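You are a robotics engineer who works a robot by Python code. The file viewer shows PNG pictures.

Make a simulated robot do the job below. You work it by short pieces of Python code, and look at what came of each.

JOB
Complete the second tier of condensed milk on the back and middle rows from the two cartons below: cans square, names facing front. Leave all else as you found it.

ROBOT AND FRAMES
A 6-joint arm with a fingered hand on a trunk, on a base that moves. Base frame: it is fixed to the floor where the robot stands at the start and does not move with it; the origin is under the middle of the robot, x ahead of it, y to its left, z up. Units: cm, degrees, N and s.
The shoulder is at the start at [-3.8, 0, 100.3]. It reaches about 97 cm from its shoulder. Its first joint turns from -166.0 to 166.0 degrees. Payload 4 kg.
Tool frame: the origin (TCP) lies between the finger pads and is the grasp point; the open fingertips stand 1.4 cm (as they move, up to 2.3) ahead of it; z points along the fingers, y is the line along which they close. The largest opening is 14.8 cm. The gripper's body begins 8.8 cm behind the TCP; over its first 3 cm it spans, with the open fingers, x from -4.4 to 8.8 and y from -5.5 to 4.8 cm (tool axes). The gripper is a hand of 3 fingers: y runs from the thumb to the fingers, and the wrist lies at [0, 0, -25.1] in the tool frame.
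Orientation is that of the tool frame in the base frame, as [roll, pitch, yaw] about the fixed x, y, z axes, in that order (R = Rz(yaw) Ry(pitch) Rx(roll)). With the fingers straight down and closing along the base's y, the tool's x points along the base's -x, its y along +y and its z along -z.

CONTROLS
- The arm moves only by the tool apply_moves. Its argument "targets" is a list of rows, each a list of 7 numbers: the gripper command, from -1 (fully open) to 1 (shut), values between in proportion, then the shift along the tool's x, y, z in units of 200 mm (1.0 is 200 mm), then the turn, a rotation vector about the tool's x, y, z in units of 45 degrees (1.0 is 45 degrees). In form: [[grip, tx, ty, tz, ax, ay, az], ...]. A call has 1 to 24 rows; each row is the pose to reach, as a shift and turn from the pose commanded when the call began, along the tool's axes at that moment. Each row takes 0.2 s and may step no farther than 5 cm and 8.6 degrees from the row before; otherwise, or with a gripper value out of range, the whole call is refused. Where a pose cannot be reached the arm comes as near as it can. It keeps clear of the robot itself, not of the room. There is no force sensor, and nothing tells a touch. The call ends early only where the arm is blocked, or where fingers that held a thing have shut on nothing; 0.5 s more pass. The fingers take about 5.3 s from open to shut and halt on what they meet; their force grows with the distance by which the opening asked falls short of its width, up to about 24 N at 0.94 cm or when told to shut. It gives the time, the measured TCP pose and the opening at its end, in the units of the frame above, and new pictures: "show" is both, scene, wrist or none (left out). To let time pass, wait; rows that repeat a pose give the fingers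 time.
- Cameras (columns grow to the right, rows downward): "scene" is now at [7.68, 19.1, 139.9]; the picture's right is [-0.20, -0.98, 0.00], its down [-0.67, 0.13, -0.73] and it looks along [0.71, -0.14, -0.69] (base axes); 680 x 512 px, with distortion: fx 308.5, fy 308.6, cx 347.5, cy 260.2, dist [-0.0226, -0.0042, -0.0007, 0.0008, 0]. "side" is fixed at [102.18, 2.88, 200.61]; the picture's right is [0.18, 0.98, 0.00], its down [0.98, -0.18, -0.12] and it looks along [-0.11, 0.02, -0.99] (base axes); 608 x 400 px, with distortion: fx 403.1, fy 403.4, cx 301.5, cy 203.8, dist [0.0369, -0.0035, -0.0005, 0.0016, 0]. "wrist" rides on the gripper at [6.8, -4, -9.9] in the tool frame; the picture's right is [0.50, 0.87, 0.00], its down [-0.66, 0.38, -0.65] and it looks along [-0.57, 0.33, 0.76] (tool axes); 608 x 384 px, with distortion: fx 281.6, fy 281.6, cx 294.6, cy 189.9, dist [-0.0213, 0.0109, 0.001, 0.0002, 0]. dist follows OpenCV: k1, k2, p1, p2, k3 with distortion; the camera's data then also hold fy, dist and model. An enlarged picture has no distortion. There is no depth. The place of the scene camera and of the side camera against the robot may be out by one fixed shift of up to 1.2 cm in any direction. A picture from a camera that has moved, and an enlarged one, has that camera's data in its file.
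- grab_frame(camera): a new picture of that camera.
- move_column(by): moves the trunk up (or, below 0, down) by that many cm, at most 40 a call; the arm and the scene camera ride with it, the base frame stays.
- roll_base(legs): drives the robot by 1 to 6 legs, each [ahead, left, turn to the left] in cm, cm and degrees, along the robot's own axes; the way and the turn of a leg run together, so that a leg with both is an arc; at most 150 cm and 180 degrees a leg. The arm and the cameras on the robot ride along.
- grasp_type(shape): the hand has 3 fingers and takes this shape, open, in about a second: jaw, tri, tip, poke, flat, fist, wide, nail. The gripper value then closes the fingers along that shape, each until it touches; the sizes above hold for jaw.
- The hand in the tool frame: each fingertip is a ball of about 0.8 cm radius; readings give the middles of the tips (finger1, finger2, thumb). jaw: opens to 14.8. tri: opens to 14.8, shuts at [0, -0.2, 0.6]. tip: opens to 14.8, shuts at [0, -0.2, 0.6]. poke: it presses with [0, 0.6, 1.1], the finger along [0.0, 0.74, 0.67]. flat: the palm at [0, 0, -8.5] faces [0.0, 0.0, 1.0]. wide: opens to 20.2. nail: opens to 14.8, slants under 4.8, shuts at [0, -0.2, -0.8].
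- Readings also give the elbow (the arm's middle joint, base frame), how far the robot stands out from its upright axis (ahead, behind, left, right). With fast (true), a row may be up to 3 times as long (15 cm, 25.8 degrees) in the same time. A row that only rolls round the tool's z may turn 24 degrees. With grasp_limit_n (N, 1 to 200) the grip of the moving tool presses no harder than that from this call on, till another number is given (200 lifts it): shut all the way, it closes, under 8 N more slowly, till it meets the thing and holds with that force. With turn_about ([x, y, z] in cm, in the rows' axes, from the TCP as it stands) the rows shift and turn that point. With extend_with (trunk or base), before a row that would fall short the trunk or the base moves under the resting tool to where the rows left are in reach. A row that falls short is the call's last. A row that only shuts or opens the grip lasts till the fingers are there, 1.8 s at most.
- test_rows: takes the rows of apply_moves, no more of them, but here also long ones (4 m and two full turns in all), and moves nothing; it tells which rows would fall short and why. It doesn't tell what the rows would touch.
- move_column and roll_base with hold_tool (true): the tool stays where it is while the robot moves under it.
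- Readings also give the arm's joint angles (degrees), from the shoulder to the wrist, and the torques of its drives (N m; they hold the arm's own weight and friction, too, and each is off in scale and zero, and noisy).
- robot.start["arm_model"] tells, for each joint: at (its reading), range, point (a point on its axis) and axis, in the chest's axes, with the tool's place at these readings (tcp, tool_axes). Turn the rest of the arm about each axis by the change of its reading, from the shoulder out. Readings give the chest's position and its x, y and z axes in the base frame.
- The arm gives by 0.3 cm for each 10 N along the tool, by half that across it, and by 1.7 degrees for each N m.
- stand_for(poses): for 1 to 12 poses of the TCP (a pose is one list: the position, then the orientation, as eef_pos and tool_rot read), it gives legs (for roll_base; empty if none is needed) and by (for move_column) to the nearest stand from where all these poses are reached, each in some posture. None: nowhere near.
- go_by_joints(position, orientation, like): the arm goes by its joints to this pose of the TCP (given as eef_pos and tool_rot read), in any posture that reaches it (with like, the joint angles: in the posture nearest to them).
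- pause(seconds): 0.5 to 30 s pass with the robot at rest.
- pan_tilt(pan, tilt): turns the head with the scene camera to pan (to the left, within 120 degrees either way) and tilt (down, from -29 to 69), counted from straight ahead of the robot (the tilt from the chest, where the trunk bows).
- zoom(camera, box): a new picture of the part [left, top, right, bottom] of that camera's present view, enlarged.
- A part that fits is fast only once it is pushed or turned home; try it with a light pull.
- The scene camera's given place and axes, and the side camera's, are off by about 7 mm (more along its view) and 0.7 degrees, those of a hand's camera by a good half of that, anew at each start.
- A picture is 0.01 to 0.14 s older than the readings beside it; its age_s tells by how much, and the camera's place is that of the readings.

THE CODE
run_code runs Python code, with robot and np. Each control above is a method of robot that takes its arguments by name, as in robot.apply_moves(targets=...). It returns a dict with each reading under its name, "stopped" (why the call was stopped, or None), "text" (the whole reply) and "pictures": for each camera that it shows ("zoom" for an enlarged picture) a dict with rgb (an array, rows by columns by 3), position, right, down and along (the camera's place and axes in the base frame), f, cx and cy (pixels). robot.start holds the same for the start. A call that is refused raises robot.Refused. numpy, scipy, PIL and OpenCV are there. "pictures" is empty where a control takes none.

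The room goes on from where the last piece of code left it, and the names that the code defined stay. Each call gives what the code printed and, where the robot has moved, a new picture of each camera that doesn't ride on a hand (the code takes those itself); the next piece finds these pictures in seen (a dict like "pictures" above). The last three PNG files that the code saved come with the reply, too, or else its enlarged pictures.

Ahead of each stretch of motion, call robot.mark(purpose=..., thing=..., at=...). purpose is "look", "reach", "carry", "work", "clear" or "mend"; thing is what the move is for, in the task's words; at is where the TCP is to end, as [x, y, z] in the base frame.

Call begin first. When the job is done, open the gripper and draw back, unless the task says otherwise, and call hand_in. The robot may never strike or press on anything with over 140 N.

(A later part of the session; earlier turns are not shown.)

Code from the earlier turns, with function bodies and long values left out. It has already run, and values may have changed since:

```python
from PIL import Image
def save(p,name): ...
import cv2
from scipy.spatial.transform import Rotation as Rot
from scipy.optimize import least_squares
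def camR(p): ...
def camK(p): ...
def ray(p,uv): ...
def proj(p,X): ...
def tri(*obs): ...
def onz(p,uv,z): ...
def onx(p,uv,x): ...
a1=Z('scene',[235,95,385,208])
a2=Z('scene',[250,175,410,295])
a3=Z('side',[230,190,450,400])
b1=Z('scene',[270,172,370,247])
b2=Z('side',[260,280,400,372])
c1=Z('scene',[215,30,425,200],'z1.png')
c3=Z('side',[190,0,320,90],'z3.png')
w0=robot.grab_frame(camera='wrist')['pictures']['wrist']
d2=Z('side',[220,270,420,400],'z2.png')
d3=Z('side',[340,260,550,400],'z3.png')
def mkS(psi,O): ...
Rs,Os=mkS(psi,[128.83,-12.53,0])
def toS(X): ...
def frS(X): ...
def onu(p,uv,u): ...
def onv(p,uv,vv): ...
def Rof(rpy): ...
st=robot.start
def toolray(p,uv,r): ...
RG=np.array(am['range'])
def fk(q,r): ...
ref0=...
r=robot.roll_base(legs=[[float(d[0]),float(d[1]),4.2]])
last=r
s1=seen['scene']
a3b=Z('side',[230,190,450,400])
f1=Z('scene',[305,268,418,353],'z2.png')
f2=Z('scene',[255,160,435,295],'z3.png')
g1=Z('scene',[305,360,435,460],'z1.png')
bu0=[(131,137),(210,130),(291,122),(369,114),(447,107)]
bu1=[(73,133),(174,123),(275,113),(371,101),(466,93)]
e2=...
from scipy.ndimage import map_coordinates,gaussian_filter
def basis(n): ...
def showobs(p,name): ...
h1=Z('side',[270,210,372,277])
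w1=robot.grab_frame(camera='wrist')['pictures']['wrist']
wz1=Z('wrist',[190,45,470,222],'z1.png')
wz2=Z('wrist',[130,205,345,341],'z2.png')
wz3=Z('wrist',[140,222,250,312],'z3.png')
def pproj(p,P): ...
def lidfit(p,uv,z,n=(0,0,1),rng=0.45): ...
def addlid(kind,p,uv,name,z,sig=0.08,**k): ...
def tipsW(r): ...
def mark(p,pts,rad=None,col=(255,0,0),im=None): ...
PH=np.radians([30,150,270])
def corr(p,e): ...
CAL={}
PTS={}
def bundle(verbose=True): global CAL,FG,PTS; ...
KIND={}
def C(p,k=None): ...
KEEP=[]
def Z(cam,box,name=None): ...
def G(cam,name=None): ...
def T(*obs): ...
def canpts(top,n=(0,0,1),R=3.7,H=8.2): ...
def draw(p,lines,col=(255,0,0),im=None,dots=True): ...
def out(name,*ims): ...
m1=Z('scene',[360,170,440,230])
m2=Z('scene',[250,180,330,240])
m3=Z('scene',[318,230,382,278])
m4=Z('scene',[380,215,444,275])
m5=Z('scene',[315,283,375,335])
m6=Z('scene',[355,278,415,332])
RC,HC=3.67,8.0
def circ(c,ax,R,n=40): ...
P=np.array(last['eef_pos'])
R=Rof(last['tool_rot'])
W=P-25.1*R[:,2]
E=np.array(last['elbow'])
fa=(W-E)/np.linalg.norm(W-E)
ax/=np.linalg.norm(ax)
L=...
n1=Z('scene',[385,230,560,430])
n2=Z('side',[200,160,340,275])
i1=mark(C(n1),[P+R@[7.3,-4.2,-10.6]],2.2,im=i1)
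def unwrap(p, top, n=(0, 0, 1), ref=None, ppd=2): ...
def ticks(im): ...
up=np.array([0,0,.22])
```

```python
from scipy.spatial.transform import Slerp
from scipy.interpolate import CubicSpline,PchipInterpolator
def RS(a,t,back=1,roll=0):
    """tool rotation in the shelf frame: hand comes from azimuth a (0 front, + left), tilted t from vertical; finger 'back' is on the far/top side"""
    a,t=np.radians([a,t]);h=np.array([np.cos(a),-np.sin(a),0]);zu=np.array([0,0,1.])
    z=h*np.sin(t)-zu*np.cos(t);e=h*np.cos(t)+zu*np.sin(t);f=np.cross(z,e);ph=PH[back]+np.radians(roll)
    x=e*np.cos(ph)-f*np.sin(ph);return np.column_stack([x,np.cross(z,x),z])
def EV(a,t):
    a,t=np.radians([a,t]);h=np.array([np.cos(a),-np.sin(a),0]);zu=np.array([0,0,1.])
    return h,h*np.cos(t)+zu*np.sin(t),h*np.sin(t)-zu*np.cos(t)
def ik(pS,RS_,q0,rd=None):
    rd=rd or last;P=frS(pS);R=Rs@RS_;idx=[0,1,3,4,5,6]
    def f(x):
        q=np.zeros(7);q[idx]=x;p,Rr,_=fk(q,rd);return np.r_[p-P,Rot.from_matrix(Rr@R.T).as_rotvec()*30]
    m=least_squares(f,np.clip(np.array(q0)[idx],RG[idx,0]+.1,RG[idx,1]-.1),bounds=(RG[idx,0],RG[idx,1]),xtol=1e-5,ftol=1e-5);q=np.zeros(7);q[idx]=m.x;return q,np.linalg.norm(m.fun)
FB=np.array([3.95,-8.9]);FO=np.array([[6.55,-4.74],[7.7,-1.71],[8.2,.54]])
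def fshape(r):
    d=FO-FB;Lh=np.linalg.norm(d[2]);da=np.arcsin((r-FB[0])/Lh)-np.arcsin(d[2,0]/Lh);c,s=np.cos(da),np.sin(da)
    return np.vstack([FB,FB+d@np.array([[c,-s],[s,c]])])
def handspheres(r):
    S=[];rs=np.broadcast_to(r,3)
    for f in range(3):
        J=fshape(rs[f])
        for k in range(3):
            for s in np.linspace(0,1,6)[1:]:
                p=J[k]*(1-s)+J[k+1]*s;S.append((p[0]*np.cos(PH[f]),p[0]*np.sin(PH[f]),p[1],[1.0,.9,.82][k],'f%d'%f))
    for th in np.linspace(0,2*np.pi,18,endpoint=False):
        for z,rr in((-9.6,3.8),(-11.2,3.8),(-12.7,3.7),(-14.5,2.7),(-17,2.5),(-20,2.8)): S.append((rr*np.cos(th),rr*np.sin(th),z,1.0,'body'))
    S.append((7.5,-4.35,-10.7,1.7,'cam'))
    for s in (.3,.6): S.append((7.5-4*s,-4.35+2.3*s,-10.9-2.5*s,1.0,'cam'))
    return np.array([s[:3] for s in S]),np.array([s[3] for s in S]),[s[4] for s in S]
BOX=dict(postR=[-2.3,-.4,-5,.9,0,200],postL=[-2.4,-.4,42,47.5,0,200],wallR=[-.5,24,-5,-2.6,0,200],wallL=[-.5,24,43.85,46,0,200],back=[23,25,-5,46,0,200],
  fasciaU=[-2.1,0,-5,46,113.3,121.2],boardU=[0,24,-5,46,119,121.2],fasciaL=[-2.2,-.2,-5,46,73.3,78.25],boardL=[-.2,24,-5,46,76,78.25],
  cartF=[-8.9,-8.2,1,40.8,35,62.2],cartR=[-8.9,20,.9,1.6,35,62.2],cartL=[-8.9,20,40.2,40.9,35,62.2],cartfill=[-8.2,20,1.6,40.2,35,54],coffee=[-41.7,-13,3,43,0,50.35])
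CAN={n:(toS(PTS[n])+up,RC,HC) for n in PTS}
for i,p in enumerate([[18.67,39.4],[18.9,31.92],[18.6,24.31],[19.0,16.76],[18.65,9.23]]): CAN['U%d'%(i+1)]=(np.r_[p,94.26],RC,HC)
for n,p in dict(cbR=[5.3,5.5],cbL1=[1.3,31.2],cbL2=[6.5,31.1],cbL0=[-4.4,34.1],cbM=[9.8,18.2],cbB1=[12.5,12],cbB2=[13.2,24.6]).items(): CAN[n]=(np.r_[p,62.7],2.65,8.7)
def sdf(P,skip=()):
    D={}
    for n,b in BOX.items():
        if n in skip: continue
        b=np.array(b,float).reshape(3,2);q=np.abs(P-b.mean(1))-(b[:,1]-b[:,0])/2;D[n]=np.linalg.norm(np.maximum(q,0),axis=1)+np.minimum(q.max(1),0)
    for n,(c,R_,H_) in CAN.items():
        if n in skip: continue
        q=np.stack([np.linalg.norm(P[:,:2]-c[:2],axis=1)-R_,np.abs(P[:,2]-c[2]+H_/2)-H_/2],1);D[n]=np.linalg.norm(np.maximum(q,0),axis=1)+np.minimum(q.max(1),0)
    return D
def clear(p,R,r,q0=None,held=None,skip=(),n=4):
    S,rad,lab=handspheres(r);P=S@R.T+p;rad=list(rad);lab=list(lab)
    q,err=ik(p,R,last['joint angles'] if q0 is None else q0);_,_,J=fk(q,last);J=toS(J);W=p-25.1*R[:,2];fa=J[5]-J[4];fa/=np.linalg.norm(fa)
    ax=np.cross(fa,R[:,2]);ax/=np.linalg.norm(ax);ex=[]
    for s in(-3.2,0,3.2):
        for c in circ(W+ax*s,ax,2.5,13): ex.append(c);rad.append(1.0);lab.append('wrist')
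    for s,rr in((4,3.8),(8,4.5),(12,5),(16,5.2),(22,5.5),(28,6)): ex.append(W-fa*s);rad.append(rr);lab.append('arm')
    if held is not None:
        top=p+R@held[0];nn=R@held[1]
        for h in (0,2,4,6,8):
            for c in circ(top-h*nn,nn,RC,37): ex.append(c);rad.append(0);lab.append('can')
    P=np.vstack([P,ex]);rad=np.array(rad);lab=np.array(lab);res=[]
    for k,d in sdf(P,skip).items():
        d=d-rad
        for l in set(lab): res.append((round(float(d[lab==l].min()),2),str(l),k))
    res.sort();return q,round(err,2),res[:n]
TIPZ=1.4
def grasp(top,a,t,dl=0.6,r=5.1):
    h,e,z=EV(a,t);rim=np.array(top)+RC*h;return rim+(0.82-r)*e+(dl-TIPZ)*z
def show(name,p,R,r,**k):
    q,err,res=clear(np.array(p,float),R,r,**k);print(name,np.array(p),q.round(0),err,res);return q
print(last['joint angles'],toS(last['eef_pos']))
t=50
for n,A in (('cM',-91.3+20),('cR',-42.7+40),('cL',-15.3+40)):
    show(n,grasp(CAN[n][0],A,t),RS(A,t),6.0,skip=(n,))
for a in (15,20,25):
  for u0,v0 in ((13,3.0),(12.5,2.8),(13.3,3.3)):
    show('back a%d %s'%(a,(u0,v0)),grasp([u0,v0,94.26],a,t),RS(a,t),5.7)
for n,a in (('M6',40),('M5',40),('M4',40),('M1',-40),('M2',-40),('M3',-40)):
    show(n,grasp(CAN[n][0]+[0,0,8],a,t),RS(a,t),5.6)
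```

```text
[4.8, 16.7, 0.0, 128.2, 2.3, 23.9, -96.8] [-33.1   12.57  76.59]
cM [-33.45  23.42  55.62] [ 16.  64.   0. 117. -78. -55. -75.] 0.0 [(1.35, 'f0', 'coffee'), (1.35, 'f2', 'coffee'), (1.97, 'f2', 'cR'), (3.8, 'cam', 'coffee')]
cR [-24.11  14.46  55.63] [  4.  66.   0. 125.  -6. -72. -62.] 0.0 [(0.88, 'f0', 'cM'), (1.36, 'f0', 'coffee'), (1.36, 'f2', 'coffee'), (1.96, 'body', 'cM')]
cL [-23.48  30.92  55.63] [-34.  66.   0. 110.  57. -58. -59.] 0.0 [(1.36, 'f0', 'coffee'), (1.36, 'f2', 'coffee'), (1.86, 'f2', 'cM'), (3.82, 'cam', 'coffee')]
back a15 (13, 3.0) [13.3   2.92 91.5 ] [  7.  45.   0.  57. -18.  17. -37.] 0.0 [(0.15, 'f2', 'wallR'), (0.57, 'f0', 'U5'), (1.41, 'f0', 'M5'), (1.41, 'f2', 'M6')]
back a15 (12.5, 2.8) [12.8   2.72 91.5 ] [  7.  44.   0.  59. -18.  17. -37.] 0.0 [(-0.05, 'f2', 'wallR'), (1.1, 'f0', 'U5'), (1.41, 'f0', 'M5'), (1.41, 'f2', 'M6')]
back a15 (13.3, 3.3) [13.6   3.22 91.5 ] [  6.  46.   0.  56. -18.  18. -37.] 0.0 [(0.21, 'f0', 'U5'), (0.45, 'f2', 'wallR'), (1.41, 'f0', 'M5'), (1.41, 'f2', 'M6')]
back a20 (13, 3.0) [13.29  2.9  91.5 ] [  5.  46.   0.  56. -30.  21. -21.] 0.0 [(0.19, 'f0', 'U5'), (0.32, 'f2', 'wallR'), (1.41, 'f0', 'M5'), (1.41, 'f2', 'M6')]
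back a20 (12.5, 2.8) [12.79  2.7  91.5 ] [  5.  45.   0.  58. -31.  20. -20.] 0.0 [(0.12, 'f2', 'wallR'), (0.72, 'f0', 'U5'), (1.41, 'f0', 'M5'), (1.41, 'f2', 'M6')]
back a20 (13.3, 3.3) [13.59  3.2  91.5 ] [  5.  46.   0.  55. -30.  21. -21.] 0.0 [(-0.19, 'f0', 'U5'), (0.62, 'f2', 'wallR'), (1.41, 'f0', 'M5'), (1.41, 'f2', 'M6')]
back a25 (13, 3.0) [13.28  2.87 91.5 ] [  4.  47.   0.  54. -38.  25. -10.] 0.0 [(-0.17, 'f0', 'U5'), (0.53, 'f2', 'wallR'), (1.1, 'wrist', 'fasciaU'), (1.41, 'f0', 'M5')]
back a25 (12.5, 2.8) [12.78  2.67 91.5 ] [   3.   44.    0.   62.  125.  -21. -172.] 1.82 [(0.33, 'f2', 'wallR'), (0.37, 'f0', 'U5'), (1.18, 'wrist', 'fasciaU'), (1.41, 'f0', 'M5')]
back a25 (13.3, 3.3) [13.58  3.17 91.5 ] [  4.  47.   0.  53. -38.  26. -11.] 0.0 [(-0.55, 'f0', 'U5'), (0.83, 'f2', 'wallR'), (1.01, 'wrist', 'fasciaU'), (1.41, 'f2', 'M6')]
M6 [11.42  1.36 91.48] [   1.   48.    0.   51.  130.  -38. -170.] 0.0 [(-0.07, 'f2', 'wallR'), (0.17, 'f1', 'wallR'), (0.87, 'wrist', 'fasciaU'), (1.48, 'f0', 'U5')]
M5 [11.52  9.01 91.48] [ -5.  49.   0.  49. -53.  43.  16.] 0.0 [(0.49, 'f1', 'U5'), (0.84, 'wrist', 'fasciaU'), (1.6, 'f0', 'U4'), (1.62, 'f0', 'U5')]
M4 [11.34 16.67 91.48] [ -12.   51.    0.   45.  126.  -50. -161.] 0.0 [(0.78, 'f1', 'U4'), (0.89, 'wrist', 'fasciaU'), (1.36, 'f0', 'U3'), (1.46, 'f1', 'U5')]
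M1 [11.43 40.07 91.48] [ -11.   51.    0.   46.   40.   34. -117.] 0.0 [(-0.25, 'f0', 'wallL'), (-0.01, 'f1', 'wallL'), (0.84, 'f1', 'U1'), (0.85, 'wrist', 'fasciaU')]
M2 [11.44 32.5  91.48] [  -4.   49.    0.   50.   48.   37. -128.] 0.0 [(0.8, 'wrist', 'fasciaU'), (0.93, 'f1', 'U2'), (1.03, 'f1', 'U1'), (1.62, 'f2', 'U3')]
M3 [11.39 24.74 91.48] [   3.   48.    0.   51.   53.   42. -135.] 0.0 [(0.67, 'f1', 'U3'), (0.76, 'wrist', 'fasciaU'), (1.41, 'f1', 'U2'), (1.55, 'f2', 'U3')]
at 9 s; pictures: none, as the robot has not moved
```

```python
def poseS(r): return toS(r['eef_pos']),Rs.T@Rof(r['tool_rot'])
CMD=list(poseS(last));GR=[8.2]
def gcmd(r): return float(np.clip(1-2*2*(r-0.8)/14.8,-1,1))
def path(wps,vmax=3.5,wmax=6.5,nmin=2,smooth=2.0,start=None):
    p0,R0_=start or CMD
    ps=np.array([p0]+[w[0] for w in wps],float);Rr=Rot.from_matrix([R0_]+[w[1] for w in wps])
    vs=np.array([w[2] if len(w)>2 else vmax for w in wps])
    d=np.maximum(np.linalg.norm(np.diff(ps,axis=0),axis=1)/vs,np.degrees((Rr[:-1].inv()*Rr[1:]).magnitude())/wmax)+1e-3
    s=np.r_[0,np.cumsum(d)];S=s[-1];ss=np.linspace(0,S,600)
    P=np.stack([np.interp(ss,s,ps[:,i]) for i in range(3)],1);Q=Slerp(s,Rr)(np.clip(ss,0,S)).as_quat()
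    for i in range(1,len(Q)):
        if Q[i]@Q[i-1]<0: Q[i]*=-1
    A=np.hstack([P,Q])
    if len(wps)>1 and smooth:
        sg=min(smooth*0.25/S*600,60);k=int(4*sg)+1
        Ae=np.vstack([2*A[0]-A[k:0:-1],A,2*A[-1]-A[-2:-k-2:-1]]);A=gaussian_filter(Ae,(sg,0))[k:-k]
    n=max(nmin,int(np.ceil(S+1.3)));w=np.ones(n)
    if n>=5: w[[0,-1]]=.45;w[[1,-2]]=.9
    elif n>=3: w[[0,-1]]=.6
    tt=np.cumsum(w)/w.sum()*S;B=np.stack([np.interp(tt,ss,A[:,i]) for i in range(7)],1)
    return [(b[:3],Rot.from_quat(b[3:]).as_matrix()) for b in B]
def check(poses,r,held=None,skip=(),every=1,n=2,q=None):
    q=last['joint angles'] if q is None else q;rs=np.broadcast_to(r,len(poses))
    for i,(p,R) in enumerate(poses):
        q,err,res=clear(p,R,rs[i],q0=q,held=held,skip=skip,n=n)
        if i%every==0 or i==len(poses)-1 or res[0][0]<.5 or err>.1: print(i,p,q.round(0),err,res)
    return q
def rowsof(poses,gs):
    p0,R0_=CMD
    return [[gcmd(g)]+[float(x) for x in (p-p0)@R0_/20]+[float(x) for x in np.degrees(Rot.from_matrix(R0_.T@R).as_rotvec())/45] for (p,R),g in zip(poses,gs)]
def run(poses,r=None,**kw):
    global last
    gs=list(np.broadcast_to(GR[0] if r is None else r,len(poses)))
    for i in range(0,len(poses),24):
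        ch=poses[i:i+24];last=robot.apply_moves(targets=rowsof(ch,gs[i:i+24]),**kw);CMD[:]=ch[-1];GR[0]=gs[i:i+24][-1]
        if last['stopped']:
            print('STOPPED',last['text']);CMD[:]=poseS(last);raise RuntimeError('stopped')
    p,R=poseS(last);ft=np.array(last['fingertips'])
    print('t',last['time_s'],'at',p,'err',p-CMD[0],np.degrees(Rot.from_matrix(R@CMD[1].T).as_rotvec()),'w',last['grip_width'],'tips r',np.linalg.norm(ft[:,:2],axis=1),'z',ft[:,2],'q',last['joint angles'],'chest',last['chest position'])
def MK(purpose,thing,pS): robot.mark(purpose=purpose,thing=thing,at=[round(float(x),1) for x in frS(pS)])
A=-76.3;t=50;Rg=RS(A,t);pg=grasp(CAN['cM'][0],A,t)
pre=pg-6*Rg[:,2]
ps=path([(pre,Rg)]);rs=np.maximum(6.1,8.2-0.28*np.arange(1,len(ps)+1))
check(ps,rs,every=3)
print(robot.test_rows(targets=rowsof(ps,rs))['text'])
```

```text
0 [-33.16  12.84  75.87] [   6.   17.    0.  130.    9.   21. -105.] 0.0 [(16.29, 'f1', 'cR'), (16.85, 'f0', 'cM')]
3 [-33.56  14.57  71.23] [  11.   24.    0.  132.   60.   19. -172.] 1.39 [(11.26, 'f2', 'cR'), (11.86, 'f0', 'cM')]
4 [-33.7   15.17  69.63] [  11.   27.    0.  129.   57.   22. -172.] 3.85 [(9.07, 'f2', 'cR'), (10.13, 'f0', 'cM')]
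5 [-33.83  15.76  68.03] [  11.   30.    0.  125.   54.   26. -172.] 6.34 [(7.01, 'f2', 'cR'), (8.42, 'f0', 'cM')]
6 [-33.97  16.36  66.43] [  10.   33.    0.  121.   51.   29. -172.] 8.83 [(5.1, 'f2', 'cR'), (6.76, 'f0', 'cM')]
7 [-34.11  16.96  64.83] [  10.   36.    0.  117.   49.   32. -172.] 11.32 [(3.37, 'f2', 'cR'), (5.25, 'f0', 'cM')]
8 [-34.25  17.55  63.23] [   9.   40.    0.  113.   46.   35. -172.] 13.81 [(1.88, 'f2', 'cR'), (4.05, 'f0', 'cM')]
9 [-34.38  18.15  61.63] [   8.   44.    0.  108.   45.   39. -172.] 16.28 [(1.1, 'f2', 'cR'), (3.31, 'f0', 'cM')]
10 [-34.51  18.69  60.2 ] [   8.   47.    0.  103.   43.   42. -172.] 18.49 [(1.13, 'f2', 'cR'), (3.1, 'f0', 'cM')]
11 [-34.57  18.96  59.48] [   7.   49.    0.  101.   42.   44. -172.] 19.58 [(1.15, 'f2', 'cR'), (3.0, 'f0', 'cM')]
would fall short: row 4, 5, 6, 7, 8, 9, 10, 11, 12 (row 4: joint 6 at its end (1 is at the shoulder); short by 0.8 cm and 3.0 degrees; another posture of the arm reaches the last pose; with extend_with the robot looks for a place from which the rows are in reach)
fingertips at the last pose, as now bent (base frame): [[85.6, 2.8, 55.9], [94.0, 9.4, 65.3], [99.6, 0.4, 55.9]]
at 9 s; pictures: scene, side
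```

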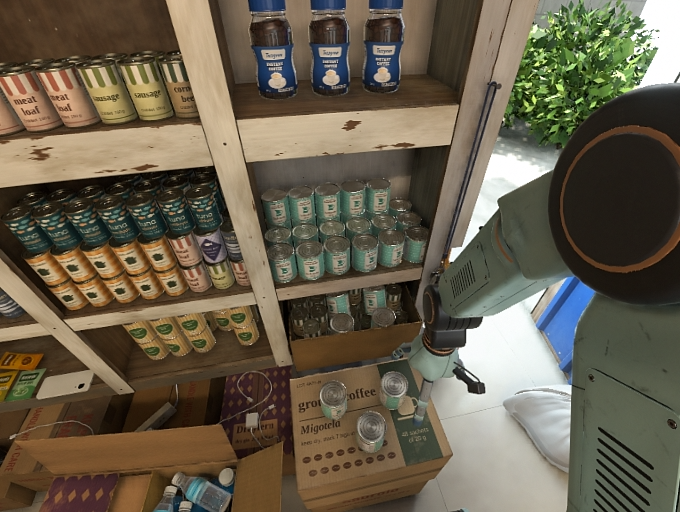

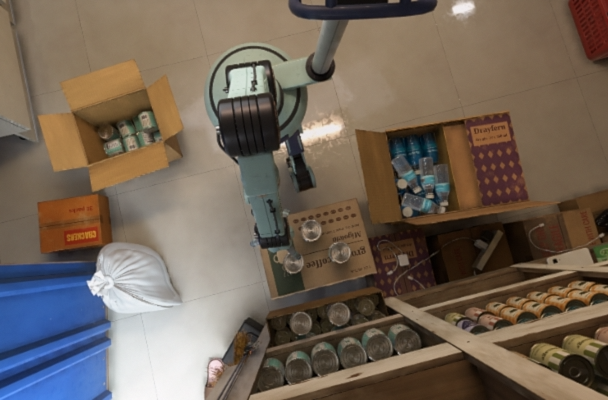

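```python
def fkS(q,rd=None):
    p,R,_=fk(q,rd or last);U,_,Vt=np.linalg.svd(R);return toS(p),Rs.T@U@Vt
def jway(qa,qb,n=12,lift=None):
    """waypoints (without the first) of a path that is linear in the joints"""
    return [fkS(np.array(qa)*(1-s)+np.array(qb)*s) for s in np.linspace(0,1,n+1)[1:]]
QC=[0,60,0,118,0,-60,-60];QS=[0,40,0,65,0,25,-60]
pre1=pg-9*Rg[:,2]+[0,0,2.5]
qb,e=ik(pre1,Rg,QC);print(qb,e)
w=jway(last['joint angles'],qb)
ps=path(w+[(pre,Rg,2.0)],smooth=1.5);rs=np.maximum(6.1,8.2-0.25*np.arange(1,len(ps)+1))
check(ps,rs,every=1)
tr=robot.test_rows(targets=rowsof(ps,rs));print(tr['text'],[k for k in tr])
```

```text
[ 26.66  51.75   0.   122.13 -99.38 -54.17 -66.17] 6.601750103777832e-13
0 [-32.33  11.39  75.89] [  5.  18.   0. 128.  -0.  21. -96.] 0.0 [(16.11, 'f1', 'cR'), (16.83, 'f0', 'cM')]
1 [-30.75   9.13  74.46] [  7.  20.   0. 128.  -8.  16. -94.] 0.0 [(14.73, 'f1', 'cR'), (15.65, 'f0', 'cM')]
2 [-28.9    7.06  72.8 ] [  9.  23.   0. 127. -16.   9. -92.] 0.0 [(13.22, 'f1', 'cR'), (14.07, 'f0', 'cR')]
3 [-27.22   5.8   71.15] [ 11.  27.   0. 127. -19.   2. -96.] 0.0 [(11.82, 'f1', 'cR'), (11.94, 'f0', 'cR')]
4 [-25.94   5.4   69.53] [ 13.  30.   0. 126. -38.  -6. -83.] 0.0 [(10.08, 'f0', 'cR'), (10.52, 'f1', 'cR')]
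5 [-25.2    5.76  68.  ] [ 15.  33.   0. 125. -46. -12. -82.] 0.0 [(8.36, 'f0', 'cR'), (9.28, 'f1', 'cR')]
6 [-25.05   6.7   66.62] [ 17.  36.   0. 125. -54. -19. -80.] 0.0 [(6.76, 'f0', 'cR'), (8.2, 'f1', 'cR')]
7 [-25.45   8.01  65.46] [ 18.  38.   0. 125. -61. -25. -77.] 0.0 [(5.42, 'f0', 'cR'), (7.38, 'f1', 'cR')]
8 [-26.35   9.53  64.54] [ 20.  41.   0. 124. -69. -30. -75.] 0.0 [(4.66, 'f0', 'cR'), (6.9, 'f1', 'cR')]
9 [-27.64  11.13  63.89] [ 22.  43.   0. 124. -76. -36. -73.] 0.0 [(4.65, 'f2', 'cR'), (4.79, 'f0', 'cR')]
10 [-29.28  12.73  63.52] [ 23.  46.   0. 123. -82. -41. -71.] 0.0 [(2.74, 'f2', 'cR'), (5.85, 'f0', 'cR')]
11 [-31.17  14.24  63.44] [ 24.  48.   0. 123. -89. -46. -69.] 0.0 [(1.81, 'f2', 'cR'), (4.89, 'f0', 'cM')]
12 [-33.26  15.63  63.62] [ 26.  50.   0. 122. -95. -50. -67.] 0.0 [(1.66, 'f2', 'cR'), (4.7, 'f0', 'cM')]
13 [-34.87  16.83  63.45] [ 26.  52.   0. 122. -98. -54. -67.] 0.0 [(1.91, 'f2', 'cR'), (4.86, 'f0', 'cM')]
14 [-34.86  17.75  61.86] [ 25.  55.   0. 121. -97. -54. -68.] 0.0 [(1.2, 'f2', 'cR'), (3.94, 'f0', 'cM')]
15 [-34.67  18.56  60.27] [ 24.  57.   0. 119. -94. -54. -69.] 0.0 [(1.17, 'f2', 'cR'), (3.3, 'f0', 'cM')]
16 [-34.57  18.96  59.48] [ 23.  59.   0. 118. -93. -54. -70.] 0.0 [(1.15, 'f2', 'cR'), (3.0, 'f0', 'cM')]
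every row is in reach
fingertips at the last pose, as now bent (base frame): [[85.6, 2.8, 55.9], [94.0, 9.4, 65.3], [99.6, 0.4, 55.9]] ['stopped', 'text', 'every row is in reach', 'fingertips at the last pose, as now bent (base frame)', 'pictures']
at 9 s; pictures: scene, side
```

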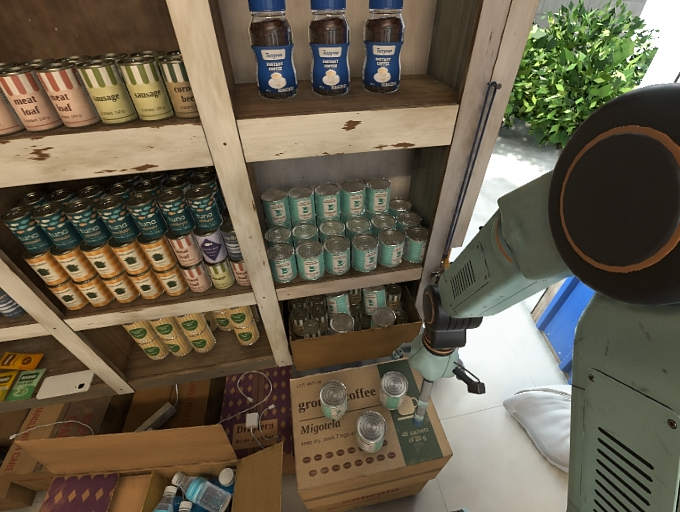

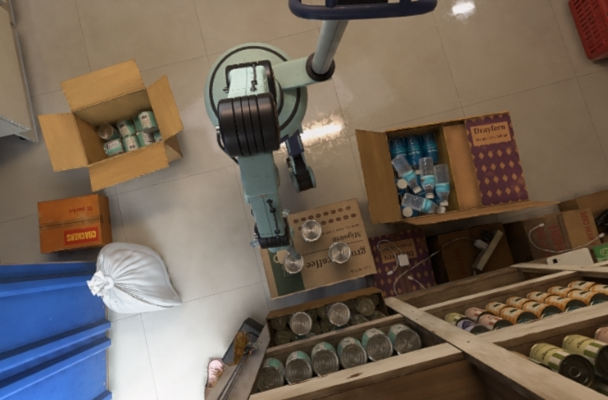

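```python
MK('reach','condensed milk can on the coffee carton',pg)
run(ps,rs)
def handlines(r=None):
    r=r or last;P=np.array(r['eef_pos']);R=Rof(r['tool_rot']);ft=np.array(r['fingertips']);L=[]
    for f in range(3):
        J=fshape(np.linalg.norm(ft[f,:2]));L.append(np.array([[j[0]*np.cos(PH[f]),j[0]*np.sin(PH[f]),j[1]] for j in J])@R.T+P)
    return L
def canL(*names): return sum([canpts(frS(CAN[n][0]),R=CAN[n][1],H=CAN[n][2]) for n in names],[])
w2=G('wrist');rd2=last;out('z1.png',draw(w2,canL('cM','cL','cR')))
s2=Z('scene',[320,350,480,480]);out('z2.png',mark(C(s2),tipsW(last),.8,im=draw(s2,canL('cM'))))
```

```text
t 13.3 at [-34.65  18.81  59.34] err [-0.08 -0.15 -0.14] [-0.08  0.26 -0.1 ] w 10.34 tips r [5.98 6.04 6.11] z [0.6  0.62 0.6 ] q [23.0, 58.6, 0.0, 118.3, -93.7, -53.4, -69.5] chest [53.58, -2.07, 101.0]
at 13 s; pictures: scene, side, z1.png, z2.png
```

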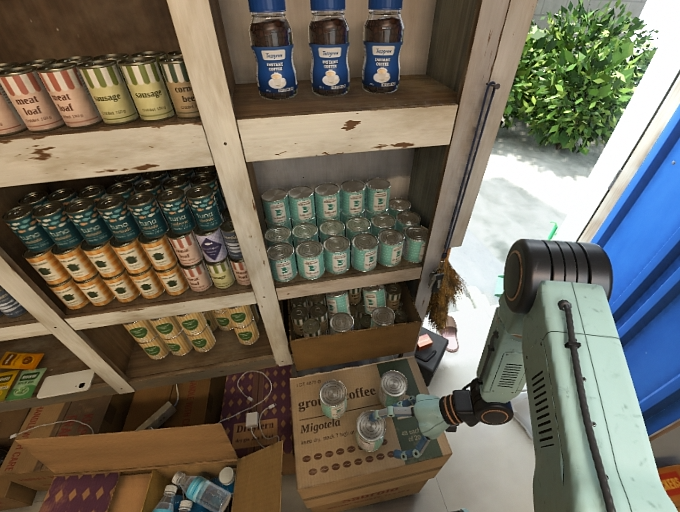

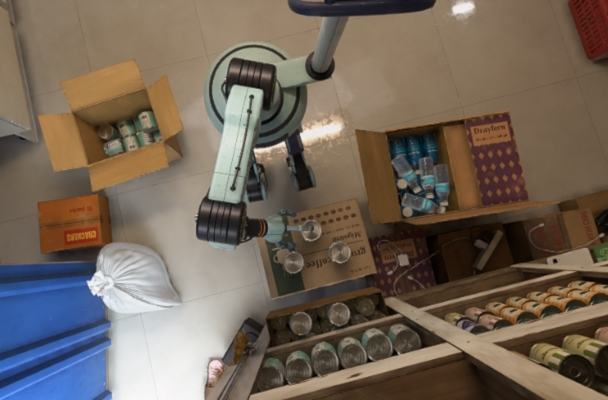

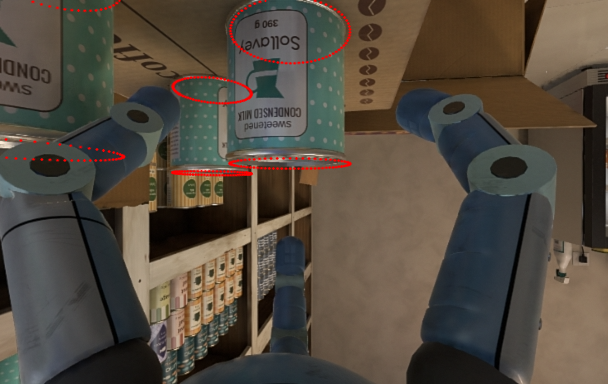

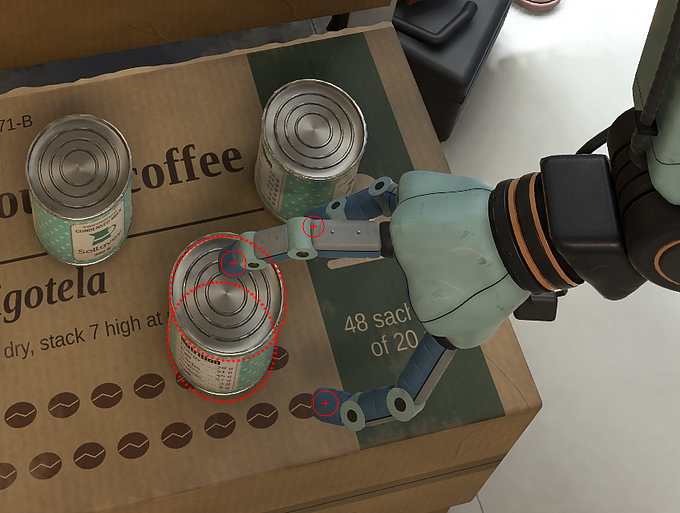

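```python
def wtool():
    # wrist camera in the tool frame, corrected
    ph=np.radians(-30);er=np.array([np.cos(ph),np.sin(ph),0]);rt=np.array([.5,.8660254,0]);al=np.radians(40.8)
    along=-er*np.sin(al)+np.array([0,0,np.cos(al)]);return dict(position=np.array([6.85,-3.95,-9.92]),right=rt,along=along,down=np.cross(along,rt))
for p,rd in ((w0,st),(w1,r),(w2,rd2)):
    R=Rof(rd['tool_rot']);print((p['position']-np.array(rd['eef_pos']))@R,(camR(p)@R).ravel().round(4).tolist())
print(wtool())
def WT(p):
    q=dict(p);q.update(wtool());return corr(q,CAL['wrist'])
def jpt(p,uv,f,s):
    o,v=ray(WT(p),uv);et=np.array([-np.sin(PH[f]),np.cos(PH[f]),0]);X=o+v*(s*.87-o@et)/(v@et);return np.array([X@[np.cos(PH[f]),np.sin(PH[f]),0],X[2]])
print(jpt(w2,(50,167),2,1),jpt(w2,(138,116),2,1),jpt(w2,(508,167),0,-1),jpt(w2,(454,107),0,-1))
print(jpt(w1,(72,165),2,1),jpt(w1,(87,92),2,1),jpt(w1,(503,167),0,-1),jpt(w1,(487,96),0,-1))
sA=G('scene');print(sA['position']-s1['position'],np.degrees(Rot.from_matrix(camR(sA)@camR(s1).T).as_rotvec()))
def shift(a,b,box):
    x0,y0,x1,y1=box;g=lambda p:p['rgb'][y0:y1,x0:x1].astype(np.float32).mean(2)
    return cv2.phaseCorrelate(g(a),g(b),cv2.createHanningWindow((x1-x0,y1-y0),cv2.CV_32F))
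for b in ([0,40,200,140],[240,0,440,120],[250,160,420,290],[20,180,230,320],[20,400,280,512],[290,370,350,480]): print(b,shift(s1,sA,b))
```

```text
[ 6.79 -3.8  -9.94] [0.4993, 0.8664, 0.0014, -0.6542, 0.3779, -0.6552, -0.5682, 0.3263, 0.7555]
[ 6.72 -3.96 -9.8 ] [0.4978, 0.8673, -0.0005, -0.6571, 0.3769, -0.6528, -0.5661, 0.3253, 0.7575]
[ 6.81 -3.99 -9.93] [0.4997, 0.8662, 0.0011, -0.6545, 0.3785, -0.6545, -0.5674, 0.3264, 0.7561]
{'position': array([ 6.85, -3.95, -9.92]), 'right': array([0.5 , 0.87, 0.  ]), 'along': array([-0.57,  0.33,  0.76]), 'down': array([-0.66,  0.38, -0.65])}
[ 6.86 -5.03] [ 6.22 -1.69] [ 6.79 -4.87] [ 6.92 -1.55]
[ 6.56 -4.73] [ 7.8  -1.64] [ 6.71 -4.81] [ 7.84 -1.74]
[-0.06  0.    0.01] [-0.02 -0.    0.  ]
[0, 40, 200, 140] ((1.2917956529183243, 0.05492551713194871), 0.9297639785766602)
[240, 0, 440, 120] ((-0.177757982190883, 0.25214531473334745), 0.9776969820658366)
[250, 160, 420, 290] ((-0.1126352114631004, 0.242941017203691), 0.6491608642452539)
[20, 180, 230, 320] ((0.7083039817161136, -0.6081021733509573), 0.9290637506379021)
[20, 400, 280, 512] ((0.23054399021052063, -0.9036894085915677), 0.9101595963372124)
[290, 370, 350, 480] ((-0.008129684170416596, -0.8975651753195066), 0.9436991233295865)
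at 13 s; pictures: none, as the robot has not moved
```

```python
SHP={8.2:np.array([[6.6,-4.76],[7.78,-1.7],[8.2,.55]]),6.05:np.array([[6.82,-4.95],[6.6,-1.62],[6.05,.6]])}
def fshape(r):
    s=(8.2-r)/(8.2-6.05)
    if s<=1: J=SHP[8.2]*(1-s)+SHP[6.05]*s
    else: J=SHP[6.05]+(r-6.05)*np.array([[.25,0],[.7,0],[1,0]])
    return np.vstack([FB,J])
RL=RC-.08
def frame(n,A):
    """can frame in S: x = name direction, z = axis"""
    n=np.array(n,float);n/=np.linalg.norm(n);A=np.radians(A);x=np.array([-np.cos(A),np.sin(A),0]);x-=n*(x@n);x/=np.linalg.norm(x);return np.column_stack([x,np.cross(n,x),n])
def azim(Rc): return float(np.degrees(np.arctan2(Rc[1,0],-Rc[0,0])))
TA=np.radians(np.arange(-58,58.01,.75));TH=np.arange(.45,7.5,.047)
TN=np.stack(np.broadcast_arrays(np.cos(TA)[None],np.sin(TA)[None],0*TH[:,None]),2);TP=TN*RL;TP[...,2]=-TH[:,None]
def Scam(p):
    q=C(p);q=dict(q);q['position']=toS(q['position'])
    for k in('right','down','along'): q[k]=q[k]@Rs
    return q
def fproj(q,X):
    Xc=(X-q['position'])@camR(q).T;x=Xc[...,0]/Xc[...,2];y=Xc[...,1]/Xc[...,2]
    if 'dist' in q:
        k1,k2,p1,p2,_=q['dist'];r2=x*x+y*y;f=1+k1*r2+k2*r2*r2;x,y=x*f+2*p1*x*y+p2*(r2+2*x*x),y*f+p1*(r2+2*y*y)+2*p2*x*y
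    return (x*q['f']+q['cx']),(y*q.get('fy',q['f'])+q['cy'])
def samp(q,g,top,Rc):
    X=TP@Rc.T+top;u,v=fproj(q,X);V=q['position']-X;cs=((TN@Rc.T)*V).sum(2)/np.linalg.norm(V,axis=2)
    ok=(cs>.22)&(u>1)&(v>1)&(u<g.shape[1]-2)&(v<g.shape[0]-2)
    return map_coordinates(g,[v,u],order=1,mode='nearest'),ok
def gray(p): return np.log(p['rgb'][...,0]*.7+p['rgb'][...,1]*.3+8.)
def band(t,s):
    b=gaussian_filter(t,s)-gaussian_filter(t,s*2.5+2);return b/np.sqrt(gaussian_filter(b*b,s*3+8)+4e-4)
TEX,_=samp(Scam(m3),gray(m3),CAN['F3'][0],frame([0,0,1],-4.5))
TB={s:band(TEX,s) for s in(6,3,1.3)}
def canfit(views,top,Rc,free='xyzabc',levels=(6,3,1.3)):
    """views: cameras (in the frame of top, Rc). free: shifts xyz, tilts a b, spin c"""
    gs=[gaussian_filter(gray(q),.6) for q in views];idx=['xyzabc'.index(c) for c in free];top=np.array(top,float);Rc=Rc.copy()
    def app(x):
        d=np.zeros(6);d[idx]=x;R2=Rc@Rot.from_rotvec(d[3:]*.25).as_matrix();return top-4*Rc[:,2]+d[:3]+4*R2[:,2],R2
    for s in levels:
        oks=[samp(q,g,top,Rc)[1] for q,g in zip(views,gs)];k=int(max(1,s//1.3))
        def res(x):
            t2,R2=app(x-1);return np.concatenate([((band(samp(q,g,t2,R2)[0],s)-TB[s]))[::k,::k][ok[::k,::k]] for q,g,ok in zip(views,gs,oks)])
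        m=least_squares(res,np.ones(len(idx)),diff_step=.01,loss='cauchy',f_scale=.6,max_nfev=25,x_scale=.2);top,Rc=app(m.x-1)
    nc=[]
    for q,g in zip(views,gs):
        t_,ok=samp(q,g,top,Rc);nc.append(round(float(np.corrcoef(band(t_,1.3)[ok],TB[1.3][ok])[0,1]),2))
    return top,Rc,nc
def tilt(Rc): return np.degrees(Rc[:2,2])
LAB=dict(cL=-15.3,cM=-91.3,cR=-42.7)
for nm,p in (('wz1',wz1),('w2',w2)):
  for fr in ('xyzc','xyzabc'):
    tp,Rc,nc=canfit([Scam(p)],CAN['cM'][0],frame([0,0,1],LAB['cM']),fr);print(nm,fr,tp,tp-CAN['cM'][0],azim(Rc),tilt(Rc),nc)
for n in ('cL','cR'):
    tp,Rc,nc=canfit([Scam(wz1)],CAN[n][0],frame([0,0,1],LAB[n]),'xyzc');print(n,tp-CAN[n][0],azim(Rc),nc)
f2b=Z('scene',[255,160,435,295])
def lidat(p,n,z=None):
    X=frS(CAN[n][0]-up) if isinstance(n,str) else frS(np.array(n)-up);q=C(p);uv=lidfit(q,pproj(q,X)[0],X[2]);return toS(onz(q,uv,X[2]))+up,uv
for n in ('F2','F5','M2','M5','B6'): print(n,lidat(f2b,n)[0]-CAN[n][0])
for n in ('cL','cR'): print(n,lidat(s2,n)[0]-CAN[n][0])
```

```text
wz1 xyzc [-33.58  23.18  58.45] [-0.02  0.05  0.06] -91.72027523517316 [0. 0.] [0.89]
wz1 xyzabc [-33.58  23.19  58.41] [-0.02  0.06  0.02] -91.70020545041007 [-0.12 -0.07] [0.89]
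w2 xyzc [-33.35  22.96  58.09] [ 0.21 -0.16 -0.29] -92.19724124714052 [0. 0.] [0.94]
w2 xyzabc [-33.34  22.98  58.08] [ 0.21 -0.14 -0.3 ] -92.0598802643365 [-0.13  0.07] [0.94]
cL [-0.01  0.01  0.08] -15.546102412461169 [0.9]
cR [ 0.08  0.05 -0.09] -42.7260852851295 [0.89]
F2 [ 0.18 -0.01 -0.  ]
F5 [ 0.18  0.03 -0.  ]
M2 [ 0.18  0.01 -0.  ]
M5 [ 0.15  0.01 -0.  ]
B6 [ 0.14  0.09 -0.  ]
cL [ 0.26 -0.03 -0.  ]
cR [ 0.23 -0.01 -0.  ]
at 13 s; pictures: 057_zoom.png
```

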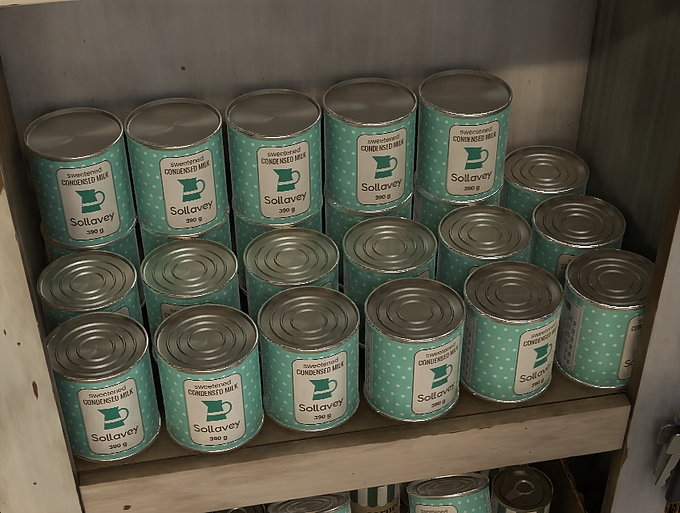

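```python
TIPZ=0.6
def grasp(top,a,t,dl=0.3,r=None):
    h,e,z=EV(a,t);rim=np.array(top)+RC*h
    if r is None: r=rgrip(t,dl)
    return rim+(0.74+max(0,dl-.3)*-.36-r)*e+(dl-TIPZ)*z
def rgrip(t,dl=.3):
    r=5.1;t=np.radians(t)
    for _ in range(20):
        u=RC-(1.5*r-.74-max(0,dl-.3)*-.36)*np.cos(t)+dl*np.sin(t);r=np.sqrt((RC+.8)**2-u*u)/.866
    return r
def wtool():
    rt=np.array([.4995,.8663,0.0005]);al=np.array([-.5673,.3262,.7562]);al-=rt*(al@rt);al/=np.linalg.norm(al);return dict(position=np.array([6.76,-3.94,-9.86]),right=rt,along=al,down=np.cross(al,rt))
def Wcam(p,pose=None):
    P,R=pose or CMD;q=WT(p);q['position']=P+R@q['position']
    for k in('right','down','along'): q[k]=R@q[k]
    return q
for n in CAN: CAN[n]=(CAN[n][0]+[.2,0,0],)+CAN[n][1:]
for n in BOX: BOX[n][0]+=.2;BOX[n][1]+=.2
print(rgrip(50),rgrip(40))
for a in (12,16,20):
  for u0,v0 in ((13,3.2),(12.7,3.5),(13.2,3.6)):
    show('back a%d %s'%(a,(u0,v0)),grasp([u0,v0,94.26],a,t),RS(a,t),5.6,q0=QS,n=3)
for n,a in (('M6',36),('M6',40),('M6',44),('M5',40),('M1',-40),('M1',-45)):
    show(n+str(a),grasp(CAN[n][0]+[0,0,8],a,t),RS(a,t),5.5,q0=QS)
tp,Rc,nc=canfit([Wcam(w2)],CAN['cM'][0],frame([0,0,1],-92),'xyzc');print(tp,azim(Rc),nc)
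pg=grasp(tp,A,t);check(path([(pg,Rg,1.5)]),6.05)
```

```text
5.120728479656 4.952142282855261
back a12 (13, 3.2) [13.61  3.07 91.1 ] [  7.  46.   0.  56.  -8.  17. -49.] 0.0 [(0.12, 'f2', 'wallR'), (1.17, 'f0', 'U5'), (1.49, 'body', 'postR')]
back a12 (12.7, 3.5) [13.31  3.37 91.1 ] [  7.  45.   0.  58.  -9.  16. -47.] 0.0 [(0.42, 'f2', 'wallR'), (1.41, 'f0', 'U5'), (1.5, 'f0', 'M5')]
back a12 (13.2, 3.6) [13.81  3.47 91.1 ] [  7.  46.   0.  56.  -9.  17. -47.] 0.0 [(0.52, 'f2', 'wallR'), (0.9, 'f0', 'U5'), (1.5, 'f0', 'M5')]
back a16 (13, 3.2) [13.6   3.03 91.1 ] [  6.  46.   0.  56. -20.  18. -34.] 0.0 [(0.39, 'f2', 'wallR'), (0.84, 'f0', 'U5'), (1.5, 'f0', 'M5')]
back a16 (12.7, 3.5) [13.3   3.33 91.1 ] [  6.  46.   0.  57. -22.  18. -32.] 0.0 [(0.69, 'f2', 'wallR'), (1.08, 'f0', 'U5'), (1.5, 'f0', 'M5')]
back a16 (13.2, 3.6) [13.8   3.43 91.1 ] [  6.  47.   0.  55. -21.  19. -33.] 0.0 [(0.57, 'f0', 'U5'), (0.79, 'f2', 'wallR'), (1.5, 'f0', 'M5')]
back a20 (13, 3.2) [13.59  2.99 91.1 ] [  5.  47.   0.  54. -30.  21. -22.] 0.0 [(0.53, 'f0', 'U5'), (0.67, 'f2', 'wallR'), (1.5, 'f0', 'M5')]
back a20 (12.7, 3.5) [13.29  3.29 91.1 ] [  5.  46.   0.  56. -31.  21. -20.] 0.0 [(0.76, 'f0', 'U5'), (0.97, 'f2', 'wallR'), (1.5, 'f0', 'M5')]
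back a20 (13.2, 3.6) [13.79  3.39 91.1 ] [  5.  47.   0.  54. -30.  22. -21.] 0.0 [(0.25, 'f0', 'U5'), (1.07, 'f2', 'wallR'), (1.5, 'f0', 'M5')]
M636 [11.89  1.18 91.08] [  3.  48.   0.  52. -48.  34.   6.] 0.0 [(-0.12, 'f2', 'wallR'), (0.62, 'f1', 'wallR'), (1.31, 'wrist', 'fasciaU'), (1.55, 'f0', 'M5')]
M640 [11.86  1.15 91.08] [  2.  50.   0.  48. -49.  38.   9.] 0.0 [(0.12, 'f2', 'wallR'), (0.36, 'f1', 'wallR'), (1.24, 'wrist', 'fasciaU'), (1.59, 'f0', 'U5')]
M644 [11.83  1.12 91.08] [  1.  52.   0.  43. -49.  43.  11.] 0.0 [(0.12, 'f1', 'wallR'), (0.38, 'f2', 'wallR'), (1.05, 'wrist', 'fasciaU'), (1.38, 'f0', 'U5')]
M540 [11.97  8.81 91.08] [ -5.  51.   0.  47. -52.  44.  14.] 0.0 [(0.53, 'f1', 'U5'), (1.13, 'wrist', 'fasciaU'), (1.66, 'f0', 'M4'), (1.74, 'f0', 'U4')]
M1-40 [11.88 40.28 91.08] [ -11.   53.    0.   42.   39.   35. -116.] 0.0 [(-0.06, 'f0', 'wallL'), (0.18, 'f1', 'wallL'), (0.87, 'f1', 'U1'), (1.2, 'wrist', 'fasciaU')]
M1-45 [11.84 40.32 91.08] [ -10.   56.    0.   37.   41.   41. -120.] 0.0 [(-0.11, 'f1', 'wallL'), (0.27, 'f0', 'wallL'), (1.17, 'wrist', 'fasciaU'), (1.2, 'f2', 'U1')]
[-33.26  23.22  58.23] -92.44535406304425 [0.94]
0 [-34.43  19.42  59.05] [ 22.  59.   0. 118. -93. -53. -70.] 0.0 [(0.9, 'f2', 'cR'), (2.87, 'f2', 'cM')]
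1 [-34.15  20.36  58.21] [ 21.  60.   0. 117. -91. -53. -71.] 0.0 [(0.75, 'f2', 'cR'), (2.24, 'f2', 'cM')]
2 [-33.84  21.39  57.27] [ 19.  62.   0. 116. -89. -53. -71.] 0.0 [(0.62, 'f2', 'cR'), (1.64, 'f2', 'cM')]
3 [-33.53  22.43  56.34] [ 17.  63.   0. 115. -87. -53. -72.] 0.0 [(0.39, 'f2', 'cR'), (1.18, 'f2', 'cM')]
4 [-33.26  23.36  55.49] [ 16.  64.   0. 114. -85. -53. -72.] 0.0 [(0.35, 'f2', 'cR'), (0.83, 'f1', 'cM')]
5 [-33.12  23.83  55.07] [ 15.  65.   0. 114. -84. -53. -72.] 0.0 [(0.4, 'f2', 'cR'), (0.74, 'f0', 'cM')]
at 13 s; pictures: none, as the robot has not moved
```

```python
A=-75.3;Rg=RS(A,t);pg=grasp(tp,A,t)
ps=path([(pg,Rg,1.6)])
MK('reach','condensed milk can on the coffee carton',pg)
run(ps+[ps[-1]],[5.8]*len(ps)+[4.4])
def held(guess_top,guess_R,name='z1.png'):
    w=G('wrist');tp,Rc,nc=canfit([Wcam(w)],guess_top,guess_R)
    print('can top',tp,'name',round(azim(Rc),1),'tilt',tilt(Rc),nc)
    q=Wcam(w);im=w['rgb'].copy()
    for L in canpts(tp,Rc[:,2],RC,HC):
        L=L[(L-q['position'])@q['along']>1]
        for x in zip(*fproj(q,L)): cv2.circle(im,(int(x[0]),int(x[1])),1,(255,0,0),-1)
    if name: out(name,im)
    return (tp-CMD[0])@CMD[1],CMD[1].T@Rc
H0=held(tp,frame([0,0,1],-92.4));print(H0[0],last['fingertips'])
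s3=Z('scene',[330,385,440,470],'z2.png')
```

```text
t 16.2 at [-33.18  23.65  54.95] err [-0.07 -0.17 -0.12] [-0.61  0.39 -0.03] w 7.53 tips r [4.6  3.83 4.74] z [0.55 0.49 0.51] q [15.0, 64.7, 0.0, 114.5, -82.9, -52.7, -72.4] chest [53.57, -2.09, 101.0]
can top [-33.5   22.27  58.52] name -91.4 tilt [-1.73 -8.93] [0.94]
[-1.4   0.79 -3.45] [[3.87, 2.48, 0.55], [-3.37, 1.81, 0.49], [0.02, -4.74, 0.51]]
at 18 s; pictures: scene, side, z1.png, z2.png
```

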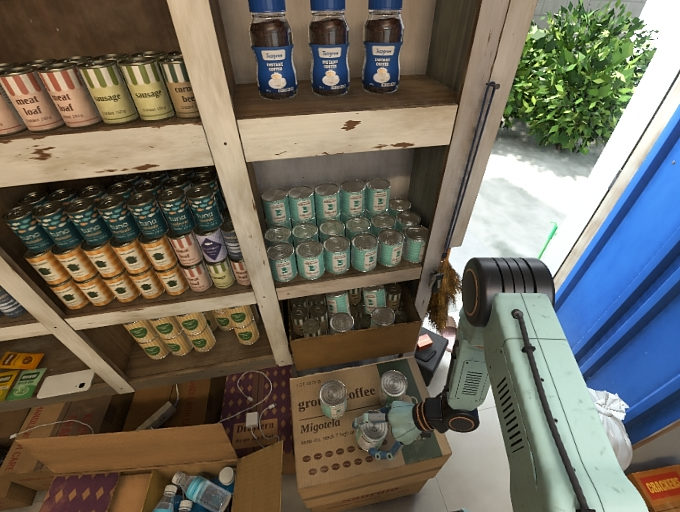

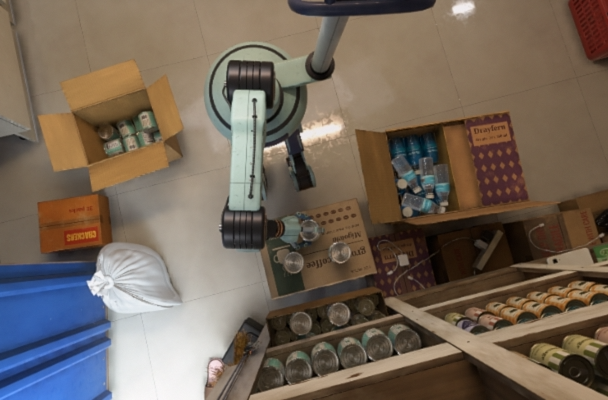

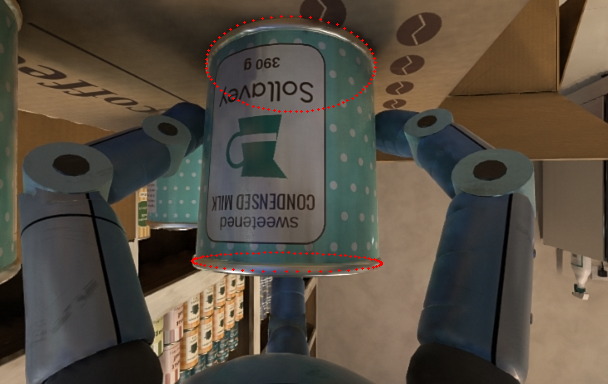

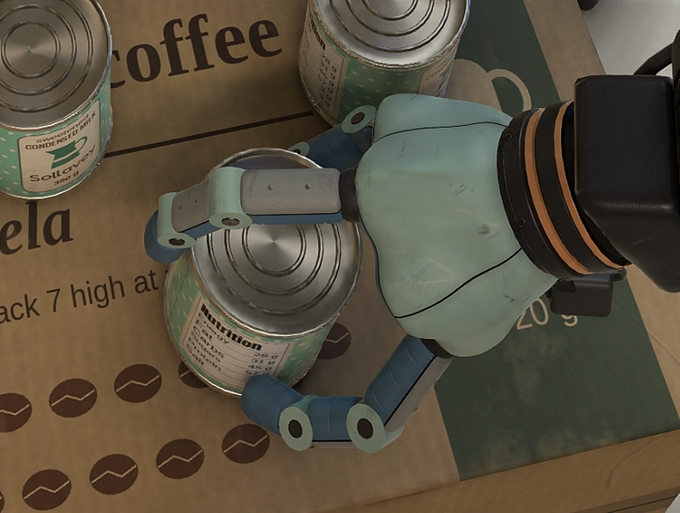

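```python
def contacts(H,rd=None):
    ft=np.array((rd or last)['fingertips']);n=H[1][:,2];h=np.array([0,0,1.])-n*n[2];h/=np.linalg.norm(h);l=np.cross(n,h)
    for f in range(3):
        d=ft[f]-H[0];print(' tip',f,'ahead %.2f left %.2f up %.2f radius %.2f'%(d@h,d@l,d@n,np.hypot(d@h,d@l)))
    print(' relative tilt',np.degrees(np.arccos(-n[2])))
contacts(H0)
w3=KEEP[-2]
print(jpt(w3,(71,166),2,1),jpt(w3,(168,129),2,1),jpt(w3,(490,169),0,-1),jpt(w3,(427,121),0,-1))
print(last['text'])
sd=Z('side',[280,205,340,250]);
def heldL(H): 
    return canpts(frS(CMD[0]+CMD[1]@H[0]),Rs@CMD[1]@H[1][:,2],RC,HC)
out('z1.png',mark(C(s3),tipsW(last),.8,im=draw(s3,heldL(H0))),mark(C(sd),tipsW(last),.8,im=draw(sd,heldL(H0))))
Z('wrist',[140,60,460,300],'z2.png');
```

```text
tip 0 ahead -0.24 left 4.04 up -5.50 radius 4.04
 tip 1 ahead 4.25 left -0.07 up -1.52 radius 4.25
 tip 2 ahead -0.38 left -4.15 up -5.56 radius 4.16
 relative tilt 40.884942152149144
[ 6.51 -4.81] [ 5.2  -1.75] [ 6.35 -4.72] [ 5.89 -1.69]
time_s: 16.2
eef_pos: [94.01, 8.63, 54.95]
tool_rot: [149.6, 40.9, -142.2]
grip_width: 7.53
shape: jaw
fingertips: [[3.87, 2.48, 0.55], [-3.37, 1.81, 0.49], [0.02, -4.74, 0.51]]
joint angles: [15.0, 64.7, 0.0, 114.5, -82.9, -52.7, -72.4]
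joint torques: [-0.12, -22.02, -1.54, 1.02, -0.03, -0.31, 0.11]
elbow: [93.04, -8.8, 106.01]
joints allow a turn about the tool's z of: [240.0, -100.0]
trunk travel left (down, up): [-15.3, 16.4]
robot x, y, heading: [60.64, -1.79, 3.8]
stands out: [40.1, 31.6, 34.9, 26.0]
chest position: [53.57, -2.09, 101.0]
chest axes: [[0.9788, 0.0636, -0.1949], [-0.0649, 0.9979, 0.0001], [0.1945, 0.0126, 0.9808]]
head pan, tilt: [-11.3, 43.4]
at 19 s; pictures: z1.png, z2.png
```

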